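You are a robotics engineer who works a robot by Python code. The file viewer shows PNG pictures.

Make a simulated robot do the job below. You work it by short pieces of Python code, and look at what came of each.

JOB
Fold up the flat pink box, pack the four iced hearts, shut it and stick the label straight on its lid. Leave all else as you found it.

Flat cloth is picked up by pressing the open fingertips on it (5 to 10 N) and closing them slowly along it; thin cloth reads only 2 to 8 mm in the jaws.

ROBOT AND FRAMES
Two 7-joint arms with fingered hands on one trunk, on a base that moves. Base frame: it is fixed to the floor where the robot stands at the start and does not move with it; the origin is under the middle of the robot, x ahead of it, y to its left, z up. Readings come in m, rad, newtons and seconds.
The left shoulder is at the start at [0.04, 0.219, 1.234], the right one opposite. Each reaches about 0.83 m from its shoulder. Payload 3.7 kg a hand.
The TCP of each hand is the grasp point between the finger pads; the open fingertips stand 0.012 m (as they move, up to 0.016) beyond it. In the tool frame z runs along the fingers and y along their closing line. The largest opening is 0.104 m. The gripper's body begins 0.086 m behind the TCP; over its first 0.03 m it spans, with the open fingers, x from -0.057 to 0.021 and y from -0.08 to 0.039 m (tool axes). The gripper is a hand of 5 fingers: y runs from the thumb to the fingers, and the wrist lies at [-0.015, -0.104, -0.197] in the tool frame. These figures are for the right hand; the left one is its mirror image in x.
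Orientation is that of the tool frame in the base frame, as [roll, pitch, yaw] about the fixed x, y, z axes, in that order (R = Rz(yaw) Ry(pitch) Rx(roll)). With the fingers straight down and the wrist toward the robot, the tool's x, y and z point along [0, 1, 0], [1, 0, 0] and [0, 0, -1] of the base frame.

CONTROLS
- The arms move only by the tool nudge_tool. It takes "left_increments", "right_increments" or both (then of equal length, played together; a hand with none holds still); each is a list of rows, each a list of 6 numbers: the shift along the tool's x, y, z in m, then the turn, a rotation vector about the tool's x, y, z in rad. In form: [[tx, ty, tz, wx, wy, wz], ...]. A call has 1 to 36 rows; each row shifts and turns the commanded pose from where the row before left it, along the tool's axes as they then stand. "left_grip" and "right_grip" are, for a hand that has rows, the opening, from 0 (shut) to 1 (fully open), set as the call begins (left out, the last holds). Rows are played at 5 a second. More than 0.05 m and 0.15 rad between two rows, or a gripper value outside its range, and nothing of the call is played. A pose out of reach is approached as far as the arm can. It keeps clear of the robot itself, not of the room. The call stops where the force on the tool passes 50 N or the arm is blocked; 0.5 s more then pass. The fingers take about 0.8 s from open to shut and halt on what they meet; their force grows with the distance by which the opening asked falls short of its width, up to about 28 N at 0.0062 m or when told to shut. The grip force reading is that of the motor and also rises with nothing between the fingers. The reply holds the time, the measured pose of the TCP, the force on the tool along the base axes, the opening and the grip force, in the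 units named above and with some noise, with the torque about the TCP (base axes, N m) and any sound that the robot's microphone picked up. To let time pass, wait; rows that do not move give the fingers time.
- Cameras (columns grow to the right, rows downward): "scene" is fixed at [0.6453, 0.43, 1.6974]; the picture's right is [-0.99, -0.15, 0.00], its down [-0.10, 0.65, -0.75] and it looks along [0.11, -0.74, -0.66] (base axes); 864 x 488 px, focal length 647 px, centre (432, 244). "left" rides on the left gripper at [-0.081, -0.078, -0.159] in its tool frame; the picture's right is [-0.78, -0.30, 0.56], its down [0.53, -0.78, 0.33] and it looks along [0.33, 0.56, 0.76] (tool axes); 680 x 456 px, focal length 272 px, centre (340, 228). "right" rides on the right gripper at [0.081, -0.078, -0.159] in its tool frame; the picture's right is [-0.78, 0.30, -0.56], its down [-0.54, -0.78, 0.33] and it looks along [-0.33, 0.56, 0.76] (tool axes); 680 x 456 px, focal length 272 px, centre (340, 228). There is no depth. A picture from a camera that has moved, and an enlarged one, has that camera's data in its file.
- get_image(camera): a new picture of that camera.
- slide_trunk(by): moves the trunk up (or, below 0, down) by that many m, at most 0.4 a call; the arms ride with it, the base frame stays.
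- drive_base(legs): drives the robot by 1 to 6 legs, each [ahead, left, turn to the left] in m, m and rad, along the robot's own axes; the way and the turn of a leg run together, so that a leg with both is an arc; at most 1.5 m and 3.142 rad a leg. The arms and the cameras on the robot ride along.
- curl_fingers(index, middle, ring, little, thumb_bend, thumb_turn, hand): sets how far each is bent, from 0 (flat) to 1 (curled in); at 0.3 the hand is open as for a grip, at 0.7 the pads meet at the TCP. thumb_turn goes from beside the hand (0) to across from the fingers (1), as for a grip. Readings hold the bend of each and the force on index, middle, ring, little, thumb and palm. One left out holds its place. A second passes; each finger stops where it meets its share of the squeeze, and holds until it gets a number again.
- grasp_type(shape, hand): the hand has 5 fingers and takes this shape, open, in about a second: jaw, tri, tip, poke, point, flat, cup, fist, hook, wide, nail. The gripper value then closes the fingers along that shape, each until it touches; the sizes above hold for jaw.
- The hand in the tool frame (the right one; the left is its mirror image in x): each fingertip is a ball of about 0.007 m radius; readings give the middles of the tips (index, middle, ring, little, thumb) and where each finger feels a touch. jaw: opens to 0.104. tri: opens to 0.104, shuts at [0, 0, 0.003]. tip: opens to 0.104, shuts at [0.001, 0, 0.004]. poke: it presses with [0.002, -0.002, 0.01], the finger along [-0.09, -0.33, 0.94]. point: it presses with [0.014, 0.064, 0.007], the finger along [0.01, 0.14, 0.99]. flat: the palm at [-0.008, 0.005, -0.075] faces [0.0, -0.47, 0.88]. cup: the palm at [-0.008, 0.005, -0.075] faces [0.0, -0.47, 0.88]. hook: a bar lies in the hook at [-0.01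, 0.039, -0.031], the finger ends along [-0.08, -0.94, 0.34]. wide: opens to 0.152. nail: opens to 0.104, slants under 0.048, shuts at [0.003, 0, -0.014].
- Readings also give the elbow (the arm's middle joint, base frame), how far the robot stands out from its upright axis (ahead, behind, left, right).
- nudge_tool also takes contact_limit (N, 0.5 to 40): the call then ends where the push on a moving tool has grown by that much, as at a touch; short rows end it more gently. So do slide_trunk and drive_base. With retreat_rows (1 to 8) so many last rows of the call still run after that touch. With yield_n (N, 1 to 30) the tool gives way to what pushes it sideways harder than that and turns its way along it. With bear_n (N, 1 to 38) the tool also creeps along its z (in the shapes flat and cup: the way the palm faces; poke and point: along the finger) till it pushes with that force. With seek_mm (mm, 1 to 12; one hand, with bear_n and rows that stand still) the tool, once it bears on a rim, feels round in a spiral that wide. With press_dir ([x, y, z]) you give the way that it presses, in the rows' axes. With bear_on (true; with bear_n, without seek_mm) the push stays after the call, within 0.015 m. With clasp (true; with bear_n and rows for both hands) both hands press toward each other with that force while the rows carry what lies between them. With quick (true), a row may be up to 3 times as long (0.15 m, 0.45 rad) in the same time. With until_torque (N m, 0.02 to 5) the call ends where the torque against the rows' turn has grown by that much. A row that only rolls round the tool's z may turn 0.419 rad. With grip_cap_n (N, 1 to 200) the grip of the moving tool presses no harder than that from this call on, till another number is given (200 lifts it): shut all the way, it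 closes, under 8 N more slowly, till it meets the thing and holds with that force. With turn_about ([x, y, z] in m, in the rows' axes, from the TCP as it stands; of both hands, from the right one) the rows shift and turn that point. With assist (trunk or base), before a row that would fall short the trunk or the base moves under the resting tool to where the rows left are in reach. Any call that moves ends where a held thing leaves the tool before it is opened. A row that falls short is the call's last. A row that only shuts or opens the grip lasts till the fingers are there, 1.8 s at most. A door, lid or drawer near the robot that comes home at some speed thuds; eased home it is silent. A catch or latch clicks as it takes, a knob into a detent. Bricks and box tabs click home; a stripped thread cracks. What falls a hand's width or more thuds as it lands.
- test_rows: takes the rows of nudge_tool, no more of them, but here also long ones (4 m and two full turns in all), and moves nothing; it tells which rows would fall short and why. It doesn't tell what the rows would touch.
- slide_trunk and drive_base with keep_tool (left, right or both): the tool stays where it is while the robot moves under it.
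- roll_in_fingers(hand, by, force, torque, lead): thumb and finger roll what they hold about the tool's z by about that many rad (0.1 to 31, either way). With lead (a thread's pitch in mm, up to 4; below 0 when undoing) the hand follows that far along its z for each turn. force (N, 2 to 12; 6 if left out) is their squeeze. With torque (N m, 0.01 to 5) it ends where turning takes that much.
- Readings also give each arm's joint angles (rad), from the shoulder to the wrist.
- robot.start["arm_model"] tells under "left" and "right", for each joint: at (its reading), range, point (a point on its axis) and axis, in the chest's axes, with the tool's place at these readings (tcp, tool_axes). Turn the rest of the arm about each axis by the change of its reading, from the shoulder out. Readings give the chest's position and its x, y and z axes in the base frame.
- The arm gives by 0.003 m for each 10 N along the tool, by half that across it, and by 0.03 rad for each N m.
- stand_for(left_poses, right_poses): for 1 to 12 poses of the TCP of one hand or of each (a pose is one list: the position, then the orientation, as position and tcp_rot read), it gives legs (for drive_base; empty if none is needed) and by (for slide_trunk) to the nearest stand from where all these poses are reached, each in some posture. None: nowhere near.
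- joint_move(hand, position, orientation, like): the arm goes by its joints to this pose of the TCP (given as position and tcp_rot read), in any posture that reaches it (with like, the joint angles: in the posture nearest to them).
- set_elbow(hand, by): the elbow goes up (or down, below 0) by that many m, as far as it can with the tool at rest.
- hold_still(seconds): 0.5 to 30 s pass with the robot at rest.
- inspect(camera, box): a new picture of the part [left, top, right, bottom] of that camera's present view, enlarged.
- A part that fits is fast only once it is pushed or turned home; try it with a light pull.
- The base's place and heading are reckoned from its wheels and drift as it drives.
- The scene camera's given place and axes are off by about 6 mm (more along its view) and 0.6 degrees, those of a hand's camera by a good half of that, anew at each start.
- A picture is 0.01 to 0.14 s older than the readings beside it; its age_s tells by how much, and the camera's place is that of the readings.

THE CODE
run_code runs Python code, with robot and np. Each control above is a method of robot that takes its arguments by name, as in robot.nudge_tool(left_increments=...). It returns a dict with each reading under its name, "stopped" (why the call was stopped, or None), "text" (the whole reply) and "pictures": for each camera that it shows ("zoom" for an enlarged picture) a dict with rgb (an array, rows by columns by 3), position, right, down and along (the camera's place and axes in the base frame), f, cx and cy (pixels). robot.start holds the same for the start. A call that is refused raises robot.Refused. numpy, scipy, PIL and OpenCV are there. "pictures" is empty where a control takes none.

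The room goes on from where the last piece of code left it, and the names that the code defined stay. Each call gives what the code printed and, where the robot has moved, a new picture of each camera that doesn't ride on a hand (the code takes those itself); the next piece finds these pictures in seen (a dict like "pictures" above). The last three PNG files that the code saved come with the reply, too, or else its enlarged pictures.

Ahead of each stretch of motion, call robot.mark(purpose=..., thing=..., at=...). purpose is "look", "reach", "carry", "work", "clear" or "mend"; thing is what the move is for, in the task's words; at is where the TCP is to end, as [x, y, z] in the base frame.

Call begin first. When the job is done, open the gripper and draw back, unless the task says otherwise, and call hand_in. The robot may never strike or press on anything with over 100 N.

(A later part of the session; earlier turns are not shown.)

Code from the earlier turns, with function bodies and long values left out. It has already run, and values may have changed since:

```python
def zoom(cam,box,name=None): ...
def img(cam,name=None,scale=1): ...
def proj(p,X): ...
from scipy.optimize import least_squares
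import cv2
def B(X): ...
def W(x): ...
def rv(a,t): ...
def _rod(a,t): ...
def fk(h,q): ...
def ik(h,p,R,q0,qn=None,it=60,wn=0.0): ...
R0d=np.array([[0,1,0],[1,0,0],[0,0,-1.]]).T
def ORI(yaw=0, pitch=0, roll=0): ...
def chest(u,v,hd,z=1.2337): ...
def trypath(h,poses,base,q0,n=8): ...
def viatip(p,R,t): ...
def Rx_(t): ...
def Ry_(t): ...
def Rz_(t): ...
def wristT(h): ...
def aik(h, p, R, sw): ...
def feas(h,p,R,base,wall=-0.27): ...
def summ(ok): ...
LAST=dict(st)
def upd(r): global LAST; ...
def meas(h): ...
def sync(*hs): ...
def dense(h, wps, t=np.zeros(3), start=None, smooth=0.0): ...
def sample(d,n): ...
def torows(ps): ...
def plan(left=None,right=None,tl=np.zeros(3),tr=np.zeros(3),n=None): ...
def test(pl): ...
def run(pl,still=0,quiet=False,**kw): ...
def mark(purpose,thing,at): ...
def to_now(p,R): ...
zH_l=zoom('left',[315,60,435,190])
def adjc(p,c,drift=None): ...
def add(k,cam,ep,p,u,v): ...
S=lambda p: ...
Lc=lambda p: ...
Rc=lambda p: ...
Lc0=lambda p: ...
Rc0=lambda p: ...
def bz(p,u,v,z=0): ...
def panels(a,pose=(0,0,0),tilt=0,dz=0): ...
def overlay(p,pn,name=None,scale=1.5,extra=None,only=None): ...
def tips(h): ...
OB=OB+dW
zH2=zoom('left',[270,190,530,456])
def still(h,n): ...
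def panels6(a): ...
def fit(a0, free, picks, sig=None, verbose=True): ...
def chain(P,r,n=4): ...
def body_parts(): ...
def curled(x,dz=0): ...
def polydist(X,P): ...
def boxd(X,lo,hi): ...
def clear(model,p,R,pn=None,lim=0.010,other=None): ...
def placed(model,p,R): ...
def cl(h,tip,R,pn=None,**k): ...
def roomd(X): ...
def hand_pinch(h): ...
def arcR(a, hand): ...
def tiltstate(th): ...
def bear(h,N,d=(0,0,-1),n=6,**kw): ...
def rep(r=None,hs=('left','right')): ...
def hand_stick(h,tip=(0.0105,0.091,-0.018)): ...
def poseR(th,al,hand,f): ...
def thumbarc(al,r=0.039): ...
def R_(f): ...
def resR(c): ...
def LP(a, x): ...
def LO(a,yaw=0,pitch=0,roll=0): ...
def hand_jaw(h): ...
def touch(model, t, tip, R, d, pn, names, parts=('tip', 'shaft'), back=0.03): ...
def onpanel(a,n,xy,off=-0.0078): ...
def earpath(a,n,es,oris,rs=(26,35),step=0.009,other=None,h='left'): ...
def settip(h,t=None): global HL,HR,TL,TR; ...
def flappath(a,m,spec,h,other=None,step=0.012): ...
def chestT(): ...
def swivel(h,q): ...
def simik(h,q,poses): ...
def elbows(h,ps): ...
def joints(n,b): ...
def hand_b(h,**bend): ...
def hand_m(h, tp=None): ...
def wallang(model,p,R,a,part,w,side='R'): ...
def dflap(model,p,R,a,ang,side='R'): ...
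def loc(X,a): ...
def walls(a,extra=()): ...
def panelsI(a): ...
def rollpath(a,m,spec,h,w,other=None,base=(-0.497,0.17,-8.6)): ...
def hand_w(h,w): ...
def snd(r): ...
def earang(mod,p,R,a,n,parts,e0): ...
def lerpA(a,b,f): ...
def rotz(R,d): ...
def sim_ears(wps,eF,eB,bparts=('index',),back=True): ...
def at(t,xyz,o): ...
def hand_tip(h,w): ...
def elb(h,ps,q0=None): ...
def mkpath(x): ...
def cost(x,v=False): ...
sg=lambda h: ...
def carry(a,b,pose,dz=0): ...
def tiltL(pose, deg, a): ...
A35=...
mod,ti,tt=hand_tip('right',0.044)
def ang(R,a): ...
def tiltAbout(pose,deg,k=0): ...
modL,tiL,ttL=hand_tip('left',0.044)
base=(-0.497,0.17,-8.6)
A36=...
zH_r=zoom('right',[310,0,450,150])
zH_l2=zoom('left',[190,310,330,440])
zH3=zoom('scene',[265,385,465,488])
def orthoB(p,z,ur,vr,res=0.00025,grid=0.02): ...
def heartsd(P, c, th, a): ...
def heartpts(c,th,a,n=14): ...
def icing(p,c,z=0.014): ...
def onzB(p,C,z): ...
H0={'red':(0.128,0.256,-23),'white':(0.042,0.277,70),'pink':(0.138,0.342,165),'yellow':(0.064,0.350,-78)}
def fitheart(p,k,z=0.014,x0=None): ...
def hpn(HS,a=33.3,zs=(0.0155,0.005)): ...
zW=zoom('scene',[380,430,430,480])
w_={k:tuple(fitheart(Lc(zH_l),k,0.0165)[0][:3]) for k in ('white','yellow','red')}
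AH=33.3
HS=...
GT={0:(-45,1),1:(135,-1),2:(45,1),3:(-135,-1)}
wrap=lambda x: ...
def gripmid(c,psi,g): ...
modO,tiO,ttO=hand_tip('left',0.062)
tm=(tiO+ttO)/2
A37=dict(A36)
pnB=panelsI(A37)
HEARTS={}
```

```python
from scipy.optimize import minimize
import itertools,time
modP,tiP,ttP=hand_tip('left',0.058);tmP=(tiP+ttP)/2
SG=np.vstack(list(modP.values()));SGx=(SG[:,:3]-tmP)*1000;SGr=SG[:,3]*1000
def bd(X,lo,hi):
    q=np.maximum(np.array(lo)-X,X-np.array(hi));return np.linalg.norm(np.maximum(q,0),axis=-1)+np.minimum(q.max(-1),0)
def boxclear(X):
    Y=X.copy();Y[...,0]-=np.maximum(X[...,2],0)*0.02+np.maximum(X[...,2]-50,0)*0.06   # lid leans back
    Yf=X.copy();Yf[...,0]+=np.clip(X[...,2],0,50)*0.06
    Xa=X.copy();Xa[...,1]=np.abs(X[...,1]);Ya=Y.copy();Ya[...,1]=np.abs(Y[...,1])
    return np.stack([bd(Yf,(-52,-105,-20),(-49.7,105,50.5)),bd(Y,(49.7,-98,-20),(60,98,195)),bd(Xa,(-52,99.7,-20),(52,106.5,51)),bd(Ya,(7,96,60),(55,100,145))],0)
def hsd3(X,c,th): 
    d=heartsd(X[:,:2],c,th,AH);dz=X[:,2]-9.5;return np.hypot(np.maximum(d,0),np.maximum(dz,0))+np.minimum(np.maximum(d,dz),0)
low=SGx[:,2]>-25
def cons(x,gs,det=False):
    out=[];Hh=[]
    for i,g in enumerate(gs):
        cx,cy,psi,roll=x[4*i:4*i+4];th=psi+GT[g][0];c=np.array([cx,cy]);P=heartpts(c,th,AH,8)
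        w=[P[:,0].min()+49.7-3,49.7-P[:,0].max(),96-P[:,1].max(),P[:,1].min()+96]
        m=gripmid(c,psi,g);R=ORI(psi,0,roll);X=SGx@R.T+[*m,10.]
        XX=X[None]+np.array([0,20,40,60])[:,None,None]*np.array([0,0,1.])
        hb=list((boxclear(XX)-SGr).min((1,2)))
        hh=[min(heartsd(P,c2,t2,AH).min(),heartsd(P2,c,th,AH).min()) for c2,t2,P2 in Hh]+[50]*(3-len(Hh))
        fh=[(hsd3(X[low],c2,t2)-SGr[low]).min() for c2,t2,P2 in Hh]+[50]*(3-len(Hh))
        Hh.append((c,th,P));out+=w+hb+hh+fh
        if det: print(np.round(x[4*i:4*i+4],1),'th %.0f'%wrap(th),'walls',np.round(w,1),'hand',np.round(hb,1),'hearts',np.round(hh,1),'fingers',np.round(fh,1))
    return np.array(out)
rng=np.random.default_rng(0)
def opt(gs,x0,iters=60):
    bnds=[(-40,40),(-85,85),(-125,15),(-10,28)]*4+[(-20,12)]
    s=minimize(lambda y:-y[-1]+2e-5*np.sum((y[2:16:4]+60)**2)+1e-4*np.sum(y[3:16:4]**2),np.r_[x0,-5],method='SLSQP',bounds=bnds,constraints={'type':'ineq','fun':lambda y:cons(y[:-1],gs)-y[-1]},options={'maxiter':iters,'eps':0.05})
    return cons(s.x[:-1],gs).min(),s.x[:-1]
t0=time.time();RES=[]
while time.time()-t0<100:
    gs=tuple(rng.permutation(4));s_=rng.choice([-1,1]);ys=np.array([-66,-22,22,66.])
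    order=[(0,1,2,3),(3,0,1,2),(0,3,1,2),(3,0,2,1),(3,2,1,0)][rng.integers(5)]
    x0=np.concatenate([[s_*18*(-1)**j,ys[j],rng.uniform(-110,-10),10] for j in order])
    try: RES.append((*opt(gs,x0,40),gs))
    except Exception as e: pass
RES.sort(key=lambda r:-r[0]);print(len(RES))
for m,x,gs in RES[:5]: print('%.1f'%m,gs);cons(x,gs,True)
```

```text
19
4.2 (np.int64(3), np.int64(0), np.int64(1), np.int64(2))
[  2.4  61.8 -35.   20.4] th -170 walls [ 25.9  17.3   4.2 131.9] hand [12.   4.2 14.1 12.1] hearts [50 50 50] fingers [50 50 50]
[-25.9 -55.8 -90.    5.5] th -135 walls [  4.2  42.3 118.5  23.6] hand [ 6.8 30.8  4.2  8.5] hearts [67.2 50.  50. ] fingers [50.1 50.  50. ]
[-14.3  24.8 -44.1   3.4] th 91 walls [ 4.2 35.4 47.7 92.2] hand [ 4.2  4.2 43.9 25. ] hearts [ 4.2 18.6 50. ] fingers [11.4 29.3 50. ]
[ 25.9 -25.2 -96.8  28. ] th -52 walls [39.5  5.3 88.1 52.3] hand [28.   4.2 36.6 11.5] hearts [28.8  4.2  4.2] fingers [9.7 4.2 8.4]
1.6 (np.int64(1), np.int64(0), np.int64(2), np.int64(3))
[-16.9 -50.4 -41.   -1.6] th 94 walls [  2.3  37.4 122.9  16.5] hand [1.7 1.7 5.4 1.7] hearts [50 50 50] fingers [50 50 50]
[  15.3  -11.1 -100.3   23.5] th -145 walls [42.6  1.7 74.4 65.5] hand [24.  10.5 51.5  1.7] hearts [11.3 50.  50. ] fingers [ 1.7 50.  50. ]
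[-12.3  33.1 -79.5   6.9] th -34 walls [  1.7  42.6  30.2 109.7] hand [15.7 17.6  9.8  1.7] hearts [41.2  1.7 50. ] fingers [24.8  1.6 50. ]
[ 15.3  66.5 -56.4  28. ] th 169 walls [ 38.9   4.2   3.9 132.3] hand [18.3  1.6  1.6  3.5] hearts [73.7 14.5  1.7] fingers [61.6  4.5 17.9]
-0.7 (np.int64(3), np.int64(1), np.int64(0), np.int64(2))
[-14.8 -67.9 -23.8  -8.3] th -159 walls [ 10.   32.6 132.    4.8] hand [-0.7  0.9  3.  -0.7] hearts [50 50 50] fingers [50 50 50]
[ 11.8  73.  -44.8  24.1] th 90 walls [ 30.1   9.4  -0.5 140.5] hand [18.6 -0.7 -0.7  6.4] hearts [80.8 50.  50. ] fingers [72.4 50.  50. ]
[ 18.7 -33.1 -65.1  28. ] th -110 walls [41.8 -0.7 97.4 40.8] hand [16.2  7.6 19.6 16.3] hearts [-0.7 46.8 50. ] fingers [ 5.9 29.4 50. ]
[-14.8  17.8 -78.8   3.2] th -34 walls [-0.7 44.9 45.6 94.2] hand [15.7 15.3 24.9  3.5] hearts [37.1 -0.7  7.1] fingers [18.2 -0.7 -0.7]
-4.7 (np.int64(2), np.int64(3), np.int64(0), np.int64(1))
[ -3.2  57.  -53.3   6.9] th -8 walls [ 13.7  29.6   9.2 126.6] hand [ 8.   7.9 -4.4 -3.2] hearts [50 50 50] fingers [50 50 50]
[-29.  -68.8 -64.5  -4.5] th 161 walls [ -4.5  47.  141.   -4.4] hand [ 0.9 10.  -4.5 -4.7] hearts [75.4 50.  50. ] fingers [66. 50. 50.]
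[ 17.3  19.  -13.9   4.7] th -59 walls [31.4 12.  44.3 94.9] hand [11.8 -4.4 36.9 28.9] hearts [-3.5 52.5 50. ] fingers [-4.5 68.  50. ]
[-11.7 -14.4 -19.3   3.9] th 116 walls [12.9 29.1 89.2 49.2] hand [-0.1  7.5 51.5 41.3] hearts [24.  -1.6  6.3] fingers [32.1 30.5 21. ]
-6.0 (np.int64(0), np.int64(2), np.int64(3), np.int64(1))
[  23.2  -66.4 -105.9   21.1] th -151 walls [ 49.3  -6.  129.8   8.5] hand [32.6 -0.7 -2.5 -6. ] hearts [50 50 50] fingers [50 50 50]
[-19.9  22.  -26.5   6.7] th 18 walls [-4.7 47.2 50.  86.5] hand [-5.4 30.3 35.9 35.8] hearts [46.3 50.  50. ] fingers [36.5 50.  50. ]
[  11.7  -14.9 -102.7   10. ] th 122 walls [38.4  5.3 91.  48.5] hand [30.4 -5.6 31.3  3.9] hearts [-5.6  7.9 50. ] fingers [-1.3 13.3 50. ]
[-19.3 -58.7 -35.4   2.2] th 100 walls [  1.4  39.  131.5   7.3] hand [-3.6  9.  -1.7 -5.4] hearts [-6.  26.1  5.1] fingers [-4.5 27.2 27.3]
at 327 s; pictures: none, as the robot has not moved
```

```python
from functools import lru_cache
modP,tiP,ttP=hand_tip('left',0.056);tmP=(tiP+ttP)/2
SG=np.vstack([v for k,v in modP.items()]);SGx=(SG[:,:3]-tmP)*1000;SGr=SG[:,3]*1000;low=SGx[:,2]>-25
def ORIf(psi,roll):
    a,b=np.radians(psi),np.radians(roll);ca,sa,cb,sb=np.cos(a),np.sin(a),np.cos(b),np.sin(b)
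    return np.array([[ca,-sa,0],[sa,ca,0],[0,0,1]])@np.array([[1,0,0],[0,cb,-sb],[0,sb,cb]])@R0d
ZO=np.array([0,20,45])[:,None,None]*np.array([0,0,1.])
@lru_cache(4096)
def slot(cx,cy,psi,roll,g):
    th=psi+GT[g][0];c=np.array([cx,cy]);P=heartpts(c,th,AH,8)
    w=[P[:,0].min()+49.7-2,49.7-P[:,0].max(),96-P[:,1].max(),P[:,1].min()+96]
    X=SGx@ORIf(psi,roll).T+[*gripmid(c,psi,g),10.]
    return c,th,P,X[low],w+list((boxclear(X[None]+ZO)-SGr).min((1,2)))
@lru_cache(4096)
def pair(a,b):
    c,th,P,X,_=slot(*b);c2,t2,P2,_,_=slot(*a)
    return [min(heartsd(P,c2,t2,AH).min(),heartsd(P2,c,th,AH).min()),(hsd3(X,c2,t2)-SGr[low]).min()]
def cons(x,gs,det=False):
    ks=[(*[float(v) for v in x[4*i:4*i+4]],int(g)) for i,g in enumerate(gs)];out=[]
    for i,k in enumerate(ks):
        o=slot(*k)[4]+[v for j in range(i) for v in pair(ks[j],k)];out+=o
        if det: print(np.round(k,1),'th %.0f'%wrap(slot(*k)[1]),np.round(o,1))
    return np.array(out)
def search(T_):
    t0=time.time();n=0
    while time.time()-t0<T_:
        gs=tuple(int(g) for g in rng.permutation(4)) if rng.random()<0.6 else tuple(int(g) for g in rng.permutation([[2,1,1,0],[2,2,3,0],[2,1,3,2],[2,1,3,3],[2,2,1,0],[2,1,1,2],[2,1,1,3],[0,1,3,0]][rng.integers(8)]))
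        s_=rng.choice([-1,1]);ys=np.array([-64,-22,22,64.]);order=rng.permutation(4)
        x0=np.concatenate([[s_*18*(-1)**j,ys[j],rng.uniform(-120,0),10] for j in order])
        try:
            m,x=opt(gs,x0,14)
            if m>-3: m,x=opt(gs,x,50)
            RES.append((m,x,gs));n+=1
        except Exception as e: pass
    RES.sort(key=lambda r:-r[0]);print(n)
RES=[(*opt(RES[0][2],RES[0][1],60),RES[0][2])]
search(150)
for m,x,gs in RES[:4]: print('%.1f'%m,gs);cons(x,gs,True)
```

```text
205
5.4 (1, 2, 3, 0)
[ 23.3  50.2 -89.5  28.    1. ] th 45 [ 37.7   9.6  29.  112.9  27.6   5.4   9.1   5.4]
[-11.8 -56.7 -57.8  -0.8   2. ] th -13 [  5.4  38.5 122.2  14.    5.4   5.8   5.4   5.4  54.8  54.2]
[ 12.1 -21.  -59.9  27.7   3. ] th 165 [37.1  6.6 92.1 44.1 16.4  5.4 16.4 12.4 13.1 15.6  5.4 12.1]
[-25.7  12.9 -90.    5.    0. ] th -135 [ 5.4 42.1 49.8 92.2  7.3 30.1 29.8  5.7  5.4  8.5 22.2  5.4  6.6  8.2]
5.0 (1, 3, 2, 0)
[ 26.5 -22.1 -95.7  28.    1. ] th 39 [41.1  5.  99.9 40.7 27.5  5.  23.7 20. ]
[ 12.2  63.7 -57.3  28.    3. ] th 168 [ 36.9   7.1   6.9 129.3  15.9   5.    5.    7.6  37.6  19.7]
[-12.1  30.2 -58.3   0.7   2. ] th -13 [  5.   38.9  35.2 101.    5.    8.1  19.5   5.   21.5   5.    5.   16.5]
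[-26.1 -55.5 -90.1   1.    0. ] th -135 [  5.   42.5 118.2  23.8  10.3  21.3   5.    8.3   5.   12.6  67.1  51.2  27.    8.8]
5.0 (3, 2, 3, 1)
[ 11.5  64.9 -54.4  28.    3. ] th 171 [ 36.    8.2   5.  130.9  15.1   5.    5.    8.7]
[ -9.5 -55.2 -85.6  -1.    2. ] th -41 [  5.   41.4 118.   23.   29.2   5.    5.    6.9  62.2  45. ]
[-25.8  28.4 -90.8   4.8   3. ] th 134 [ 5.  42.3 50.7 91.1  6.8 30.5 30.8  5.   5.  11.3 19.4  5. ]
[ 25.   -6.3 -92.5  28.    1. ] th 43 [39.5  7.3 85.  56.4 27.7  5.  38.5 19.4 24.2  6.2  5.   5.   5.   9.1]
4.9 (0, 2, 3, 1)
[ 16.8  57.5 -43.   21.5   0. ] th -88 [ 35.7   4.9   9.7 129.9  13.8   4.9   4.9   8. ]
[-12.3  26.5 -57.9  -0.7   2. ] th -13 [ 4.9 39.  39.  97.2  4.9  6.4 23.2  4.9  4.9 16. ]
[-25.1 -39.5 -93.6   5.2   3. ] th 131 [  4.9  41.6 117.9  23.2   5.2  29.2   4.9   6.3  62.3  53.   23.7   6.1]
[ 26.5  -6.2 -95.4  28.    1. ] th 40 [41.   5.1 84.1 56.6 27.5  4.9 39.6 13.6 22.5  7.5  4.9  8.7  4.9  4.9]
at 327 s; pictures: none, as the robot has not moved
```

```python
_,xb,gsb=RES[0];LAY={k:(xb[4*i:4*i+4],gsb[i]) for i,k in enumerate(['white','red','pink','yellow'])}
for k,(x,g) in LAY.items():
    R=LO(A35,x[2],0,x[3]);p=LP(A35,(*gripmid(x[:2],x[2],g),10))-R@tmP
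    print(k,np.round(x,1),g,summ(feas('left',p,R,base)),summ(feas('left',p+[0,0,0.07],R,base)))
tpt=np.array([0.014,0.063,0.0]);tpk=np.array([0.0026,0.0003,0.0034])
for nm,t,os_ in (('point',tpt,[(0,42,0),(20,42,0),(35,40,0),(20,30,0),(0,35,20),(0,35,35),(15,35,20),(30,25,0)]),('poke',tpk,[(0,65,0),(20,65,0),(20,55,0),(0,55,25),(30,50,0)])):
  for o in os_:
    R=LO(A35,*o);print(nm,o)
    for x in [(70,-30,185),(-50,-10,130),(-80,0,58),(-72,0,28),(-35,0,105)]:
        print('     ',x,summ(feas('right',LP(A35,x)-R@t,R,base)),end='')
    print()
```

```text
white [ 23.3  50.2 -89.5  28. ] 1 [  -5, 125] 0.89 [  -5, 125] 0.66  [ -10, 125] 0.86 [  -5, 105] 0.63 
red [-11.8 -56.7 -57.8  -0.8] 2 [   0, 125] 0.63 [  15, 125] 0.45  [   5, 125] 0.66 [  15, 125] 0.44 
pink [ 12.1 -21.  -59.9  27.7] 3 [  10, 125] 0.59 [  85, 125] 0.20  [  10, 125] 0.62 [  75, 125] 0.36 
yellow [-25.7  12.9 -90.    5. ] 0 [ -10, 125] 0.80 [ -10, 125] 0.69  [ -10, 125] 0.85 [ -10, 125] 0.62 
point (0, 42, 0)
      (70, -30, 185) [  10, 125] 0.50 [  10,  90] 0.32       (-50, -10, 130) [   0, 110] 0.36 [   0, 110] 0.36       (-80, 0, 58) [ -10, 105] 0.56 [ -10, 105] 0.56       (-72, 0, 28) [ -10, 115] 0.68 [ -10, 115] 0.68       (-35, 0, 105) [   0, 125] 0.48 [   0, 110] 0.48 
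point (20, 42, 0)
      (70, -30, 185) [   0, 125] 0.52 [   0, 125] 0.17       (-50, -10, 130) [   0, 125] 0.32 [  30, 125] 0.32       (-80, 0, 58) [  -5, 125] 0.50 [  -5, 125] 0.50       (-72, 0, 28) [  -5, 125] 0.63 [  -5, 125] 0.63       (-35, 0, 105) [   0, 125] 0.44 [  25, 125] 0.44 
point (35, 40, 0)
      (70, -30, 185) [ -10,  55] 0.64 [ -10,  55] 0.49       (-50, -10, 130) [   0,  55] 0.38 [   0,  30] 0.38       (-80, 0, 58) [   0,  60] 0.53 [   0,  60] 0.53       (-72, 0, 28) [   0, 125] 0.65 [   0, 125] 0.65       (-35, 0, 105) [   0,  60] 0.49 [   0,  30] 0.49 
point (20, 30, 0)
      (70, -30, 185) [  -5, 125] 0.46       -                (-50, -10, 130) [   0, 125] 0.21       -                (-80, 0, 58) [  -5, 125] 0.35 [  35, 125] 0.33       (-72, 0, 28) [  -5, 125] 0.47 [  30, 125] 0.40       (-35, 0, 105) [   0, 125] 0.32 [ 115, 120] 0.10 
point (0, 35, 20)
      (70, -30, 185) [   5, 125] 0.46       -                (-50, -10, 130) [   0, 125] 0.29 [   0, 110] 0.29       (-80, 0, 58) [ -10, 120] 0.48 [ -10, 120] 0.48       (-72, 0, 28) [ -10, 120] 0.60 [ -10, 120] 0.60       (-35, 0, 105) [   0, 125] 0.41 [   0, 110] 0.41 
point (0, 35, 35)
      (70, -30, 185) [   5, 125] 0.48 [  65,  70] 0.08       (-50, -10, 130) [  -5, 125] 0.32 [  -5, 125] 0.32       (-80, 0, 58) [ -10, 120] 0.51 [ -10, 120] 0.51       (-72, 0, 28) [ -10, 120] 0.64 [ -10, 120] 0.64       (-35, 0, 105) [   0, 125] 0.44 [   0, 125] 0.44 
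point (15, 35, 20)
      (70, -30, 185) [   0, 125] 0.49 [ 125, 125] 0.09       (-50, -10, 130) [   0, 125] 0.28 [  45, 125] 0.25       (-80, 0, 58) [  -5, 120] 0.45 [  -5, 120] 0.45       (-72, 0, 28) [  -5, 125] 0.57 [  -5, 125] 0.57       (-35, 0, 105) [   0, 125] 0.39 [  40, 125] 0.33 
point (30, 25, 0)
      (70, -30, 185) [ -15,  55] 0.54 [ -15,  55] 0.26       (-50, -10, 130) [   0,  55] 0.22 [   0,  10] 0.14       (-80, 0, 58) [   0, 125] 0.33 [   0, 125] 0.17       (-72, 0, 28) [   0, 125] 0.45 [   0, 125] 0.22       (-35, 0, 105) [   0,  55] 0.33 [   0,  10] 0.13 
poke (0, 65, 0)
      (70, -30, 185) [  10, 125] 0.72 [  10, 125] 0.72       (-50, -10, 130) [   5, 105] 0.58 [   5, 105] 0.58       (-80, 0, 58) [   0, 100] 0.78 [   0, 100] 0.78       (-72, 0, 28) [   5, 105] 0.75 [   5, 105] 0.75       (-35, 0, 105) [   5, 105] 0.71 [   5, 105] 0.71 
poke (20, 65, 0)
      (70, -30, 185) [   0, 125] 0.72 [   0, 125] 0.72       (-50, -10, 130) [   0, 125] 0.53 [   0, 125] 0.53       (-80, 0, 58) [  15, 125] 0.73 [   0, 125] 0.73       (-72, 0, 28) [  20, 125] 0.79 [   0, 125] 0.87       (-35, 0, 105) [  15, 125] 0.66 [   5, 125] 0.66 
poke (20, 55, 0)
      (70, -30, 185) [   0, 125] 0.63 [   0, 125] 0.41       (-50, -10, 130) [   0, 125] 0.41 [   0, 125] 0.41       (-80, 0, 58) [  -5, 125] 0.59 [  -5, 125] 0.59       (-72, 0, 28) [   0, 125] 0.71 [   0, 125] 0.71       (-35, 0, 105) [   5, 125] 0.53 [  15, 125] 0.53 
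poke (0, 55, 25)
      (70, -30, 185) [   5, 125] 0.64 [   5, 115] 0.57       (-50, -10, 130) [   5, 110] 0.47 [   5, 110] 0.47       (-80, 0, 58) [   0, 105] 0.67 [   0, 105] 0.67       (-72, 0, 28) [   0, 110] 0.79 [   0, 110] 0.79       (-35, 0, 105) [   5, 115] 0.60 [   5, 115] 0.60 
poke (30, 50, 0)
      (70, -30, 185) [ -10, 125] 0.66 [ -10, 125] 0.43       (-50, -10, 130) [   0, 125] 0.40 [   0, 125] 0.40       (-80, 0, 58) [   0, 125] 0.55 [   0, 125] 0.55       (-72, 0, 28) [   0, 125] 0.67 [   0, 125] 0.67       (-35, 0, 105) [   5, 125] 0.51 [   5, 125] 0.51
at 327 s; pictures: none, as the robot has not moved
```

```python
Lw=[((16,73,87),(-3,11,-47),0.012),((-18,74,90),(-12,8,-38),0.018)]
pl=plan(left=[(LP(A35,x),LO(A35,*o),s) for x,o,s in Lw],tl=tiL)
othR=placed(hand_m('right'),*meas('right'))
print([clear(modL,p,R,panelsI(A37),0.008,othR) for p,R in pl['left']][-3:])
q,E,Wr=elb('left',pl['left']);print(np.round(q,2)[::2])
mark('clear','left dust flap of the lid',pl['left'][-1][0])
r=run(pl)
pl_=img('left');pr_=img('right');zs=zoom('scene',[395,225,545,400]);zr=zoom('right',[400,60,600,200])
overlay(S(zs),panels6(A37),'zs.png',1.4);overlay(Rc(zr),panels6(A37),'zr.png',1.3);overlay(Lc(pl_),panels6(A37),'l.png',1.5)
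```

```text
['index-dL:-5 middle-dL:2', 'index-dL:6', '']
[[ 0.4   0.55 -0.81  1.82  0.24 -0.61  1.47]
 [ 0.42  0.62 -0.85  1.89  0.31 -0.63  1.43]
 [ 0.52  0.72 -0.96  1.95  0.46 -0.67  1.32]]
extra {'right_still pressing with': 16, 'right_touch': [[0.0023, 0.0252, 0.0113], None, None, None, [0.0021, -0.0266, 0.0106]]}
left tcp [-0.0402  0.1454  0.0913] err [-0.8 -1.4  1.9] 0.003 F [-0.5  0.5 -0.6] M [0.03 0.01 0.01] w 0.0446 ff [0.0, 0.0, 0.0, 0.1, 0.0, 0.0]
    q [0.569, 0.759, -0.997, 1.993, 0.557, -0.705, 1.23] elbow [-0.258  0.566  0.216] index [-12.2 136.   91.3] [0.0002, 0.0293, 0.0038]
at 328 s; pictures: scene, zs.png, zr.png, l.png
```

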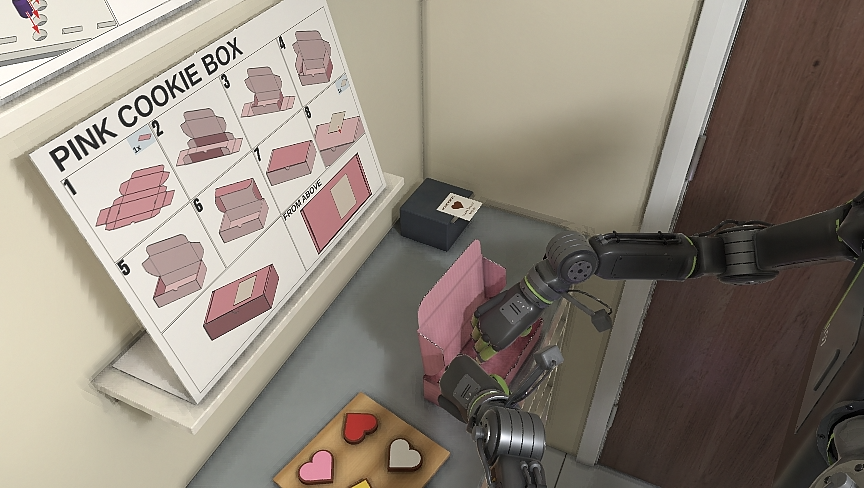

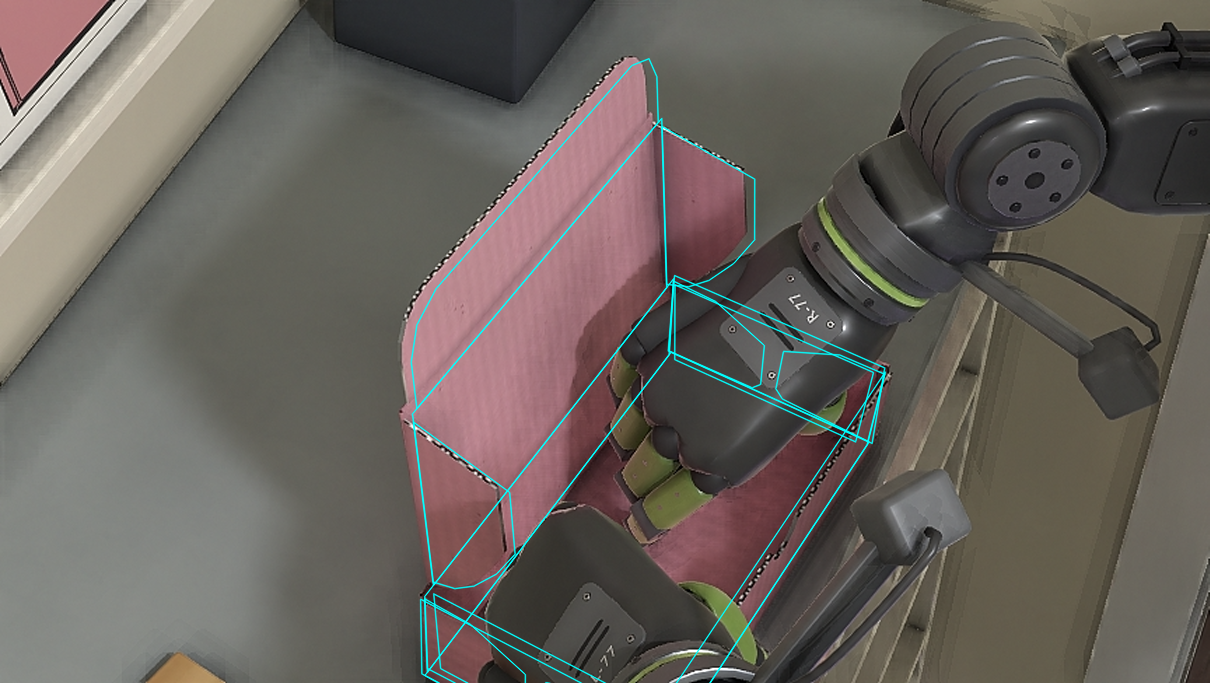

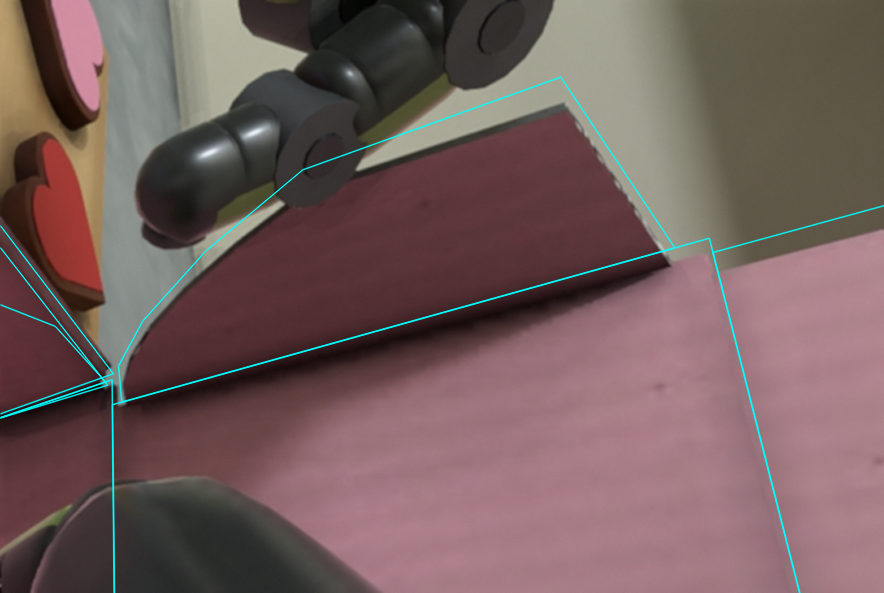

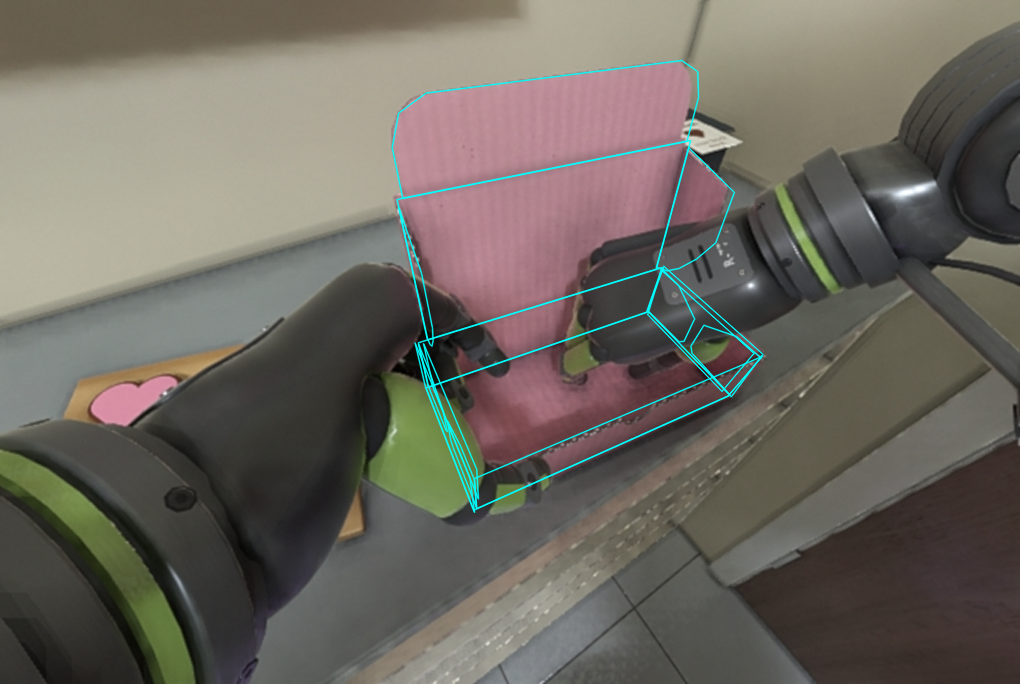

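```python
A37.update(lid=-5.5,dL=89,dR=87);pnB=panelsI(A37)
HEARTS={k:(v[0]/1000,v[1]/1000) for k,v in HS.items()}
def pickpose(k,z):
    x,g=LAY[k];psi=wrap(HS[k][2]-GT[g][0]);return np.array([*gripmid(HS[k],psi,g)/1000,z]),ORI(psi,0,x[3])
sync('right')
X,R=pickpose('white',0.050)
Lw=[(LP(A35,(-48,130,95)),LO(A35,-30,6,-10),0.03),(X+[-0.01,-0.01,0.025],ORI(-60,1,21),0.03),(X,R,0.015)]
Rw=[(LP(A35,x),LO(A35,*o),s) for x,o,s in [((4,-3,45),(72,0,-18),0.015),((-8,-18,82),(68,0,-15),0.02),((-28,-70,100),(55,3,0),0.03),((-25,-140,120),(38,8,18),0.03),((-5,-185,140),(22,14,33),0.03)]]
pl=plan(left=Lw,right=Rw,tl=tm,tr=ti)
pn=dict(pnB);pn.pop('base')
for (pL,RL),(pR,RR) in zip(pl['left'],pl['right']):
    print(np.round((pL+RL@tm)*1000),clear(modO,pL,RL,pn,0.010,placed(mod,pR,RR)),'|R',loc(pR+RR@ti,A35),clear(mod,pR,RR,pn,0.010))
for h in pl:
    q,E,Wr=elb(h,pl[h]);print(np.round(q,2)[::3],E[:,1].min(),Wr[:,1].min())
r=test(pl)
```

```text
[-40. 145.  87.]  |R [7.  0.4 8.5] thumb-table:1 index-table:1
[-39. 154.  88.]  |R [ 5.8 -1.  23.3] 
[-38. 164.  90.]  |R [ 4.6 -2.4 38.1] 
[-37. 173.  91.]  |R [ 0.9 -6.8 54.5] 
[-36. 183.  93.]  |R [ -4.8 -14.   72.1] 
[-35. 192.  94.]  |R [-11.3 -26.6  85. ] 
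[-29. 202.  93.]  |R [-18.8 -46.1  91.7] 
[-18. 213.  90.]  |R [-26.3 -65.5  98.5] 
[ -6. 223.  87.]  |R [-27.3 -85.5 104.4] 
[  5. 233.  84.]  |R [ -26.5 -105.7  110.2] 
[ 16. 244.  80.]  |R [ -25.6 -125.9  116. ] 
[ 28. 254.  77.]  |R [ -23.2 -144.1  121.8] 
[ 37. 263.  72.]  |R [ -17.1 -157.7  127.9] 
[ 41. 267.  61.]  |R [ -11.1 -171.4  133.9] 
[ 46. 272.  50.]  |R [  -5. -185.  140.] 
[[ 0.57  0.75 -1.    1.98  0.56 -0.71  1.23]
 [ 0.76  0.82 -1.12  2.01  0.69 -0.81  0.97]
 [ 0.9   0.85 -1.22  2.01  0.76 -0.91  0.71]
 [ 0.98  0.86 -1.3   1.94  0.76 -0.89  0.41]
 [ 1.03  0.87 -1.38  1.87  0.69 -0.84  0.16]] 0.56581214396724 0.3062528708377181
[[ 0.55  0.44 -0.79  1.64  0.8  -1.01 -0.66]
 [ 0.6   0.48 -0.76  1.76  0.82 -1.15 -0.56]
 [ 0.57  0.57 -0.62  1.87  0.95 -1.27 -0.37]
 [ 0.44  0.7  -0.4   1.87  1.18 -1.25 -0.22]
 [ 0.28  0.76 -0.18  1.83  1.34 -1.14 -0.08]] -0.27547542513693224 -0.2647174878817059
rows 14 TEST: every row is in reach
left fingertips at the last pose, as now bent (base frame): [[0.766, -0.094, 0.872], [0.745, -0.063, 0.92], [0.755, -0.059, 0.936], [0.762, -0.057, 0.947], [0.757, -0.035, 0.873]]
right fingertips at the last pose, as now bent (base frame): [[0.568, -0.418, 0.952], [0.529, -0.447, 0.985], [0.524, -0.465, 0.982], [0.52, -0.478, 0.98], [0.524, -0.413, 0.943]]
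at 328 s; pictures: scene
```

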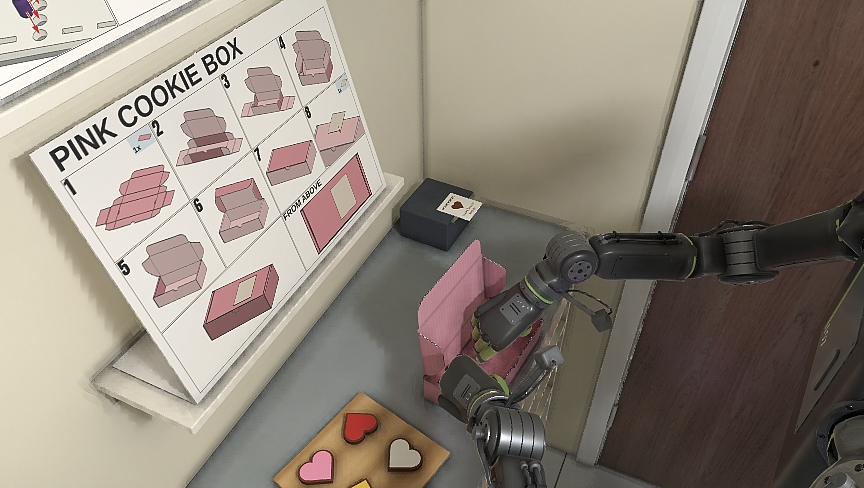

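```python
Rw=[(LP(A35,x),LO(A35,*o),s) for x,o,s in [((4,-3,50),(72,0,-18),0.015),((-8,-18,88),(66,0,-15),0.02),((-26,-65,106),(48,3,-2),0.03),((-22,-130,124),(26,8,12),0.03),((5,-180,148),(8,14,26),0.03)]]
pl=plan(left=Lw,right=Rw,tl=tm,tr=ti)
print([clear(mod,p-[0,0,0.009],R,pn,0.008) for p,R in pl['right'][1:]])
q,E,Wr=elb('right',pl['right']);print(E[:,1].min(),Wr[:,1].min(),np.round(q[-1],2))
x,g=LAY['red'];R=LO(A35,x[2],0,x[3]);p=LP(A35,(*gripmid(x[:2],x[2],g),10))-R@tmP
print([clear(modP,p+[0,0,dz],R,None,0.04,placed(mod,*pl['right'][-1])) for dz in (0.04,0.08)])
r=test(pl)
if 'every row' in r['text'] and E[:,1].min()>-0.268:
    mark('reach','white iced heart',pl['left'][-1][0])
    r=run(pl,left_grip=0.064/0.104);sync('right')
    pl_=img('left');pr_=img('right');zl=zoom('left',[240,180,440,400])
    overlay(Lc(pl_),hpn(HS,zs=(0.0155,)),'l.png',1.5);overlay(Rc(pr_),panels6(A37),'r.png',1.5)
```

```text
['index-table:7 thumb-table:7', '', '', '', '', '', '', '', '', '', '', '', '', '', '']
-0.25841538570670497 -0.20507694504784987 [ 0.15  0.65 -0.05  2.04  0.88 -1.09  0.41]
['', '']
rows 15 TEST: every row is in reach
left fingertips at the last pose, as now bent (base frame): [[0.766, -0.094, 0.871], [0.745, -0.064, 0.92], [0.755, -0.059, 0.936], [0.762, -0.057, 0.947], [0.757, -0.035, 0.872]]
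right fingertips at the last pose, as now bent (base frame): [[0.58, -0.417, 0.96], [0.535, -0.431, 0.997], [0.527, -0.448, 0.996], [0.52, -0.459, 0.996], [0.537, -0.402, 0.951]]
left tcp [0.0439 0.2684 0.0538] err [-0.7 -2.2  0.8] 0.008 F [0.2 0.7 0. ] M [ 0.01 -0.03 -0.01] w 0.0626 ff [0.0, 0.0, 0.0, 0.1, 0.0, 0.1]
    q [0.977, 0.876, -1.396, 1.859, 0.576, -0.78, 0.106] elbow [-0.212  0.583  0.291] index [ 62.5 233.8  51. ] [0.0007, 0.0392, 0.0033]
right tcp [-0.0496 -0.1172  0.1376] err [ 0.8 -0.1 -7.2] 0.014 F [-0.5 -0.1  0.3] M [-0.01 -0.01  0.03] w 0.0438 ff [0.0, 0.1, 0.1, 0.1, 0.0, 0.0]
    q [0.134, 0.641, -0.051, 2.049, 0.866, -1.098, 0.417] elbow [-0.464 -0.248  0.161] index [ -20.8 -117.4  140.2] [0.0007, 0.0286, 0.0041]
at 332 s; pictures: scene, l.png, r.png
```

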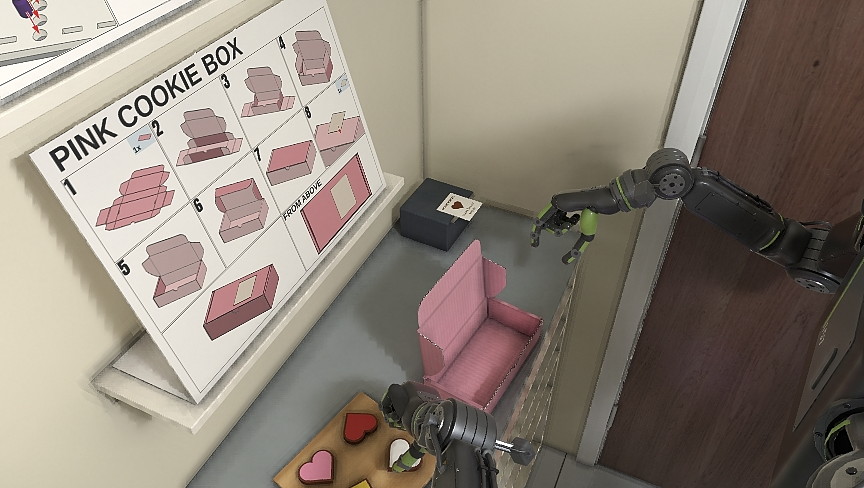

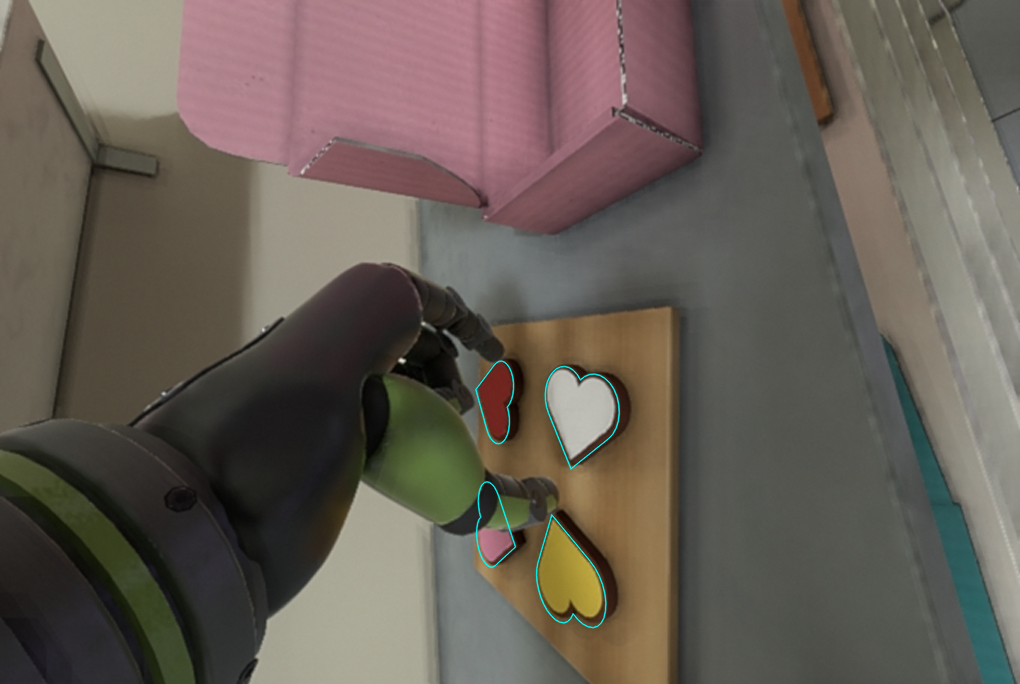

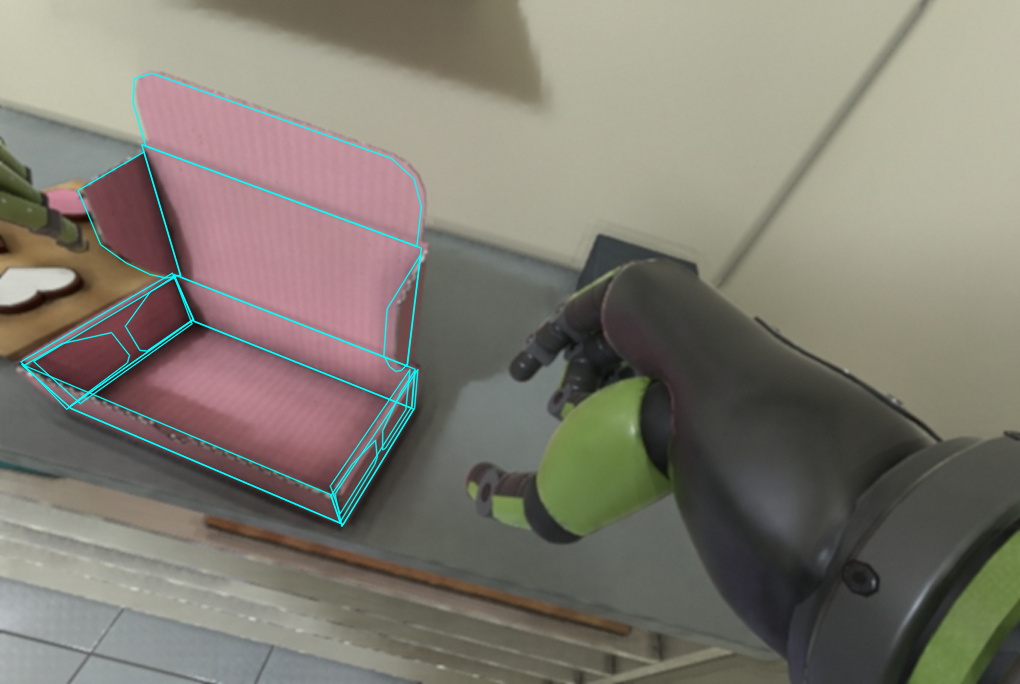

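```python
zl=zoom('left',[300,220,440,430])
for k in ('white','yellow','red'): print(k,np.round(HS[k],1),fitheart(Lc(zl),k,0.016,(HS[k][0]/1000,HS[k][1]/1000,HS[k][2])))
zs=zoom('scene',[395,225,565,425]);zr=zoom('right',[0,40,300,360]);zl2=zoom('left',[170,0,480,170])
overlay(S(zs),panels6(A37),'zs.png',1.5);overlay(Rc(zr),panels6(A37),'zr.png',1.7);overlay(Lc(zl2),panels6(A37),'zl.png',1.7)
```

```text
white [ 42.1 279.2  70.2] (array([ 41.5, 277.3,  69.8,  29.4]), 0.38)
yellow [ 66.5 349.2 -78.3] (array([ 65.5, 348.4, -78. ,  29.3]), 0.34)
red [130.2 254.5 -22. ] (array([129.2, 253.4, -22.7,  28.7]), 0.53)
at 332 s; pictures: zs.png, zr.png, zl.png
```

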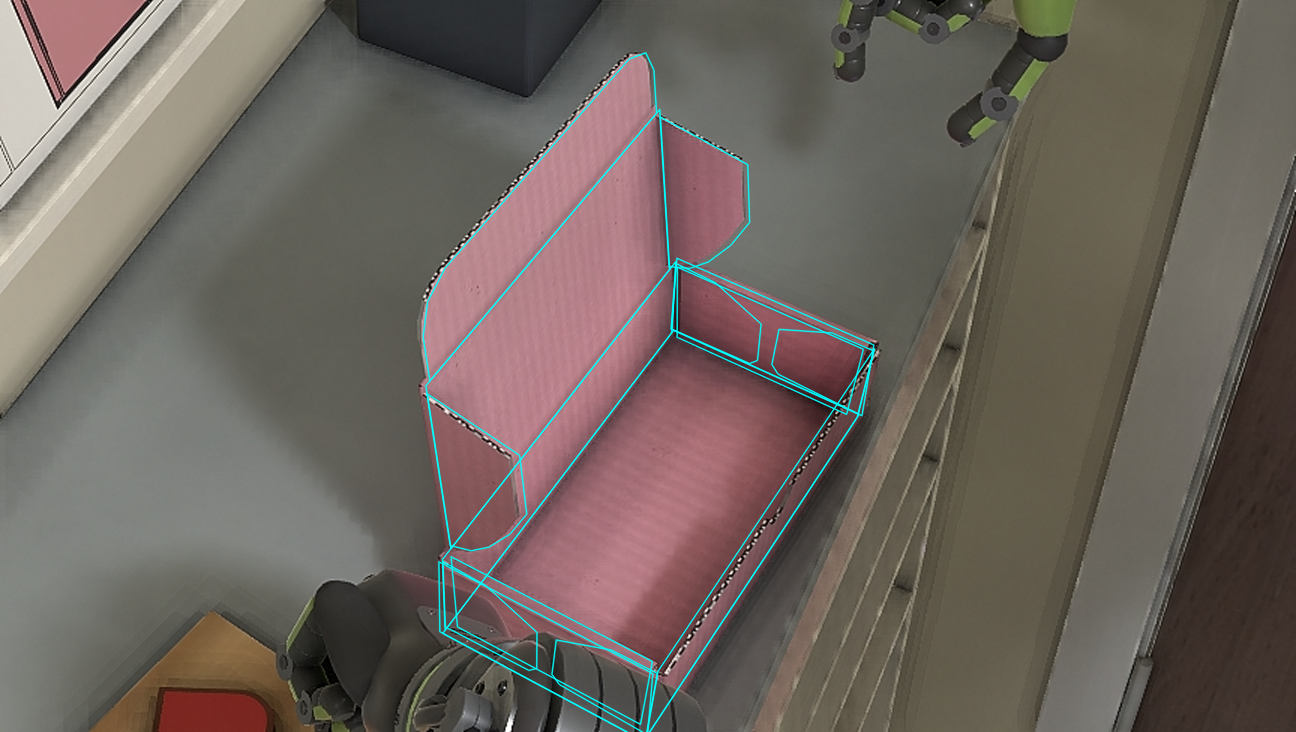

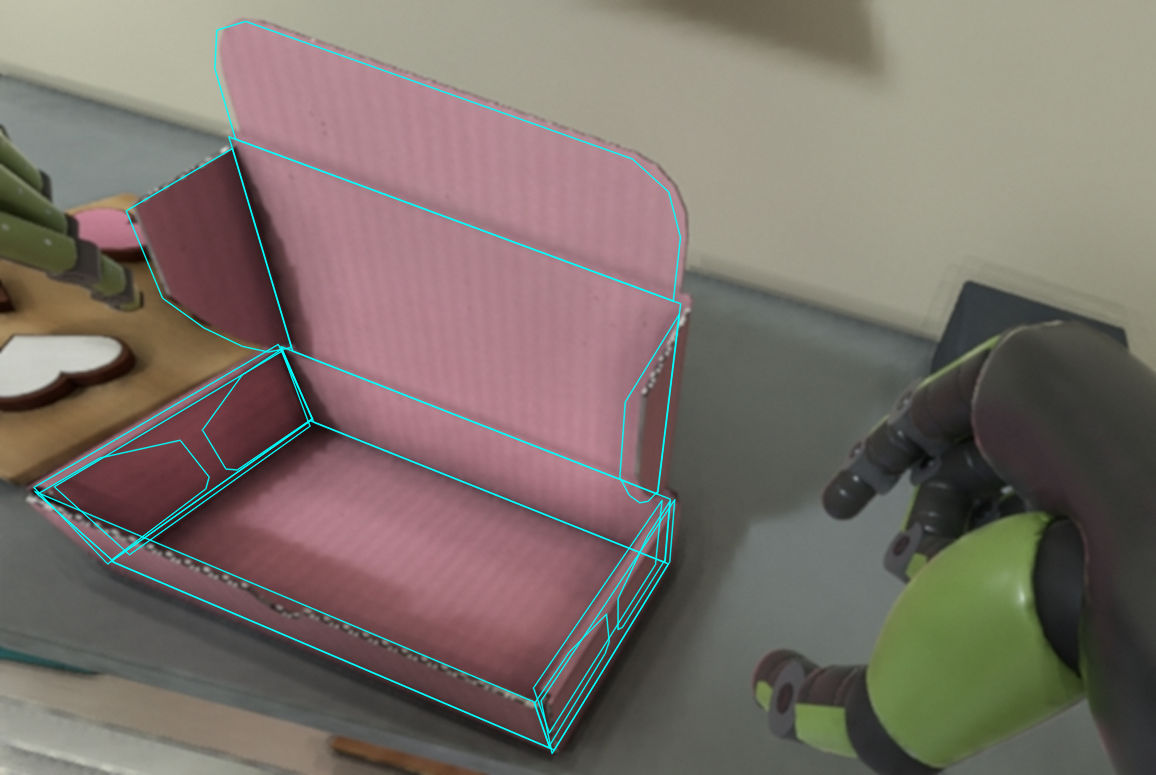

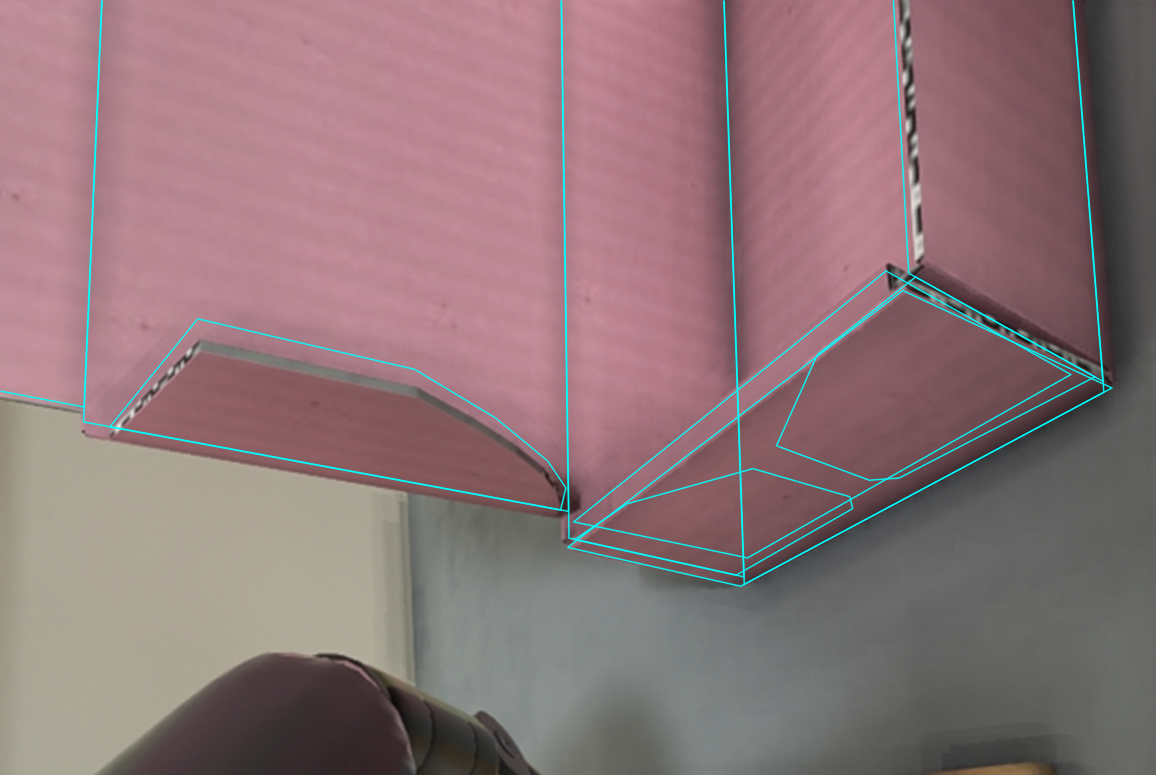

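```python
A37.update(F=84.5,u=-4.2,v=61.0,dL=87);A35=dict(A37);Au=A35;pnB=panelsI(A37)
HS['white']=(41.9,278.4,70.0)
X,R=pickpose('white',0.021)
mark('reach','white iced heart',X-[0,0,0.005]-R@tm)
r=run(plan(left=[(X,R,0.012)],tl=tm))
print(np.round(tips('left')[[0,4]]*1000,1),X)
r=run(plan(left=[(X-[0,0,0.009],R,0.0015)],tl=tm),contact_limit=1.5)
print(np.round(tips('left')[[0,4]]*1000,1),LAST['left_fingertips'])
zl=zoom('left',[270,200,440,400],'zl.png');zr=zoom('right',[0,110,110,230],'zr.png')
```

```text
left tcp [0.0445 0.2688 0.0246] err [-0.  -1.1  0.6] 0.010 F [-0.5  0.5  0.2] M [ 0.01 -0.03  0.01] w 0.0626 ff [0.0, 0.0, 0.0, 0.0, 0.0, 0.0]
    q [0.922, 0.848, -1.4, 1.798, 0.513, -0.73, 0.12] elbow [-0.214  0.58   0.276] index [ 63.1 234.2  21.8] [0.0007, 0.0392, 0.0033]
[[ 63.1 234.2  21.8]
 [ 28.9 305.6  22.2]] [0.0454 0.2709 0.021 ]
extra {'left_touch': [[-0.003, 0.0427, 0.012], None, None, None, None], 'stopped in row 6 (left hand)': "the force on the tool changed by as much as was asked; the commanded pose now lies on the row's line, as far along as the tool got"}
STOPPED: stopped in row 6 (left hand): the force on the tool changed by as much as was asked; the commanded pose now lies on the row's line, as far along as the tool got
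left tcp [0.0451 0.2691 0.0175] err [0. 0. 0.] 0.000 F [-0.1  0.1  0.4] M [-0.03  0.01 -0.01] w 0.0631 ff [0.6, 0.1, 0.0, 0.0, 0.0, 0.0]
    q [0.93, 0.845, -1.428, 1.785, 0.496, -0.712, 0.145] elbow [-0.212  0.572  0.279] index [ 63.7 234.5  14.7] [0.0007, 0.0392, 0.0033]
[[ 63.7 234.5  14.7]
 [ 30.1 306.9  15.3]] [[0.0007, 0.0392, 0.0033], [0.0079, -0.0041, -0.0465], [0.0256, -0.0069, -0.0559], [0.0358, -0.0079, -0.0618], [0.0011, -0.0406, 0.0032]]
at 335 s; pictures: scene, zl.png, zr.png
```

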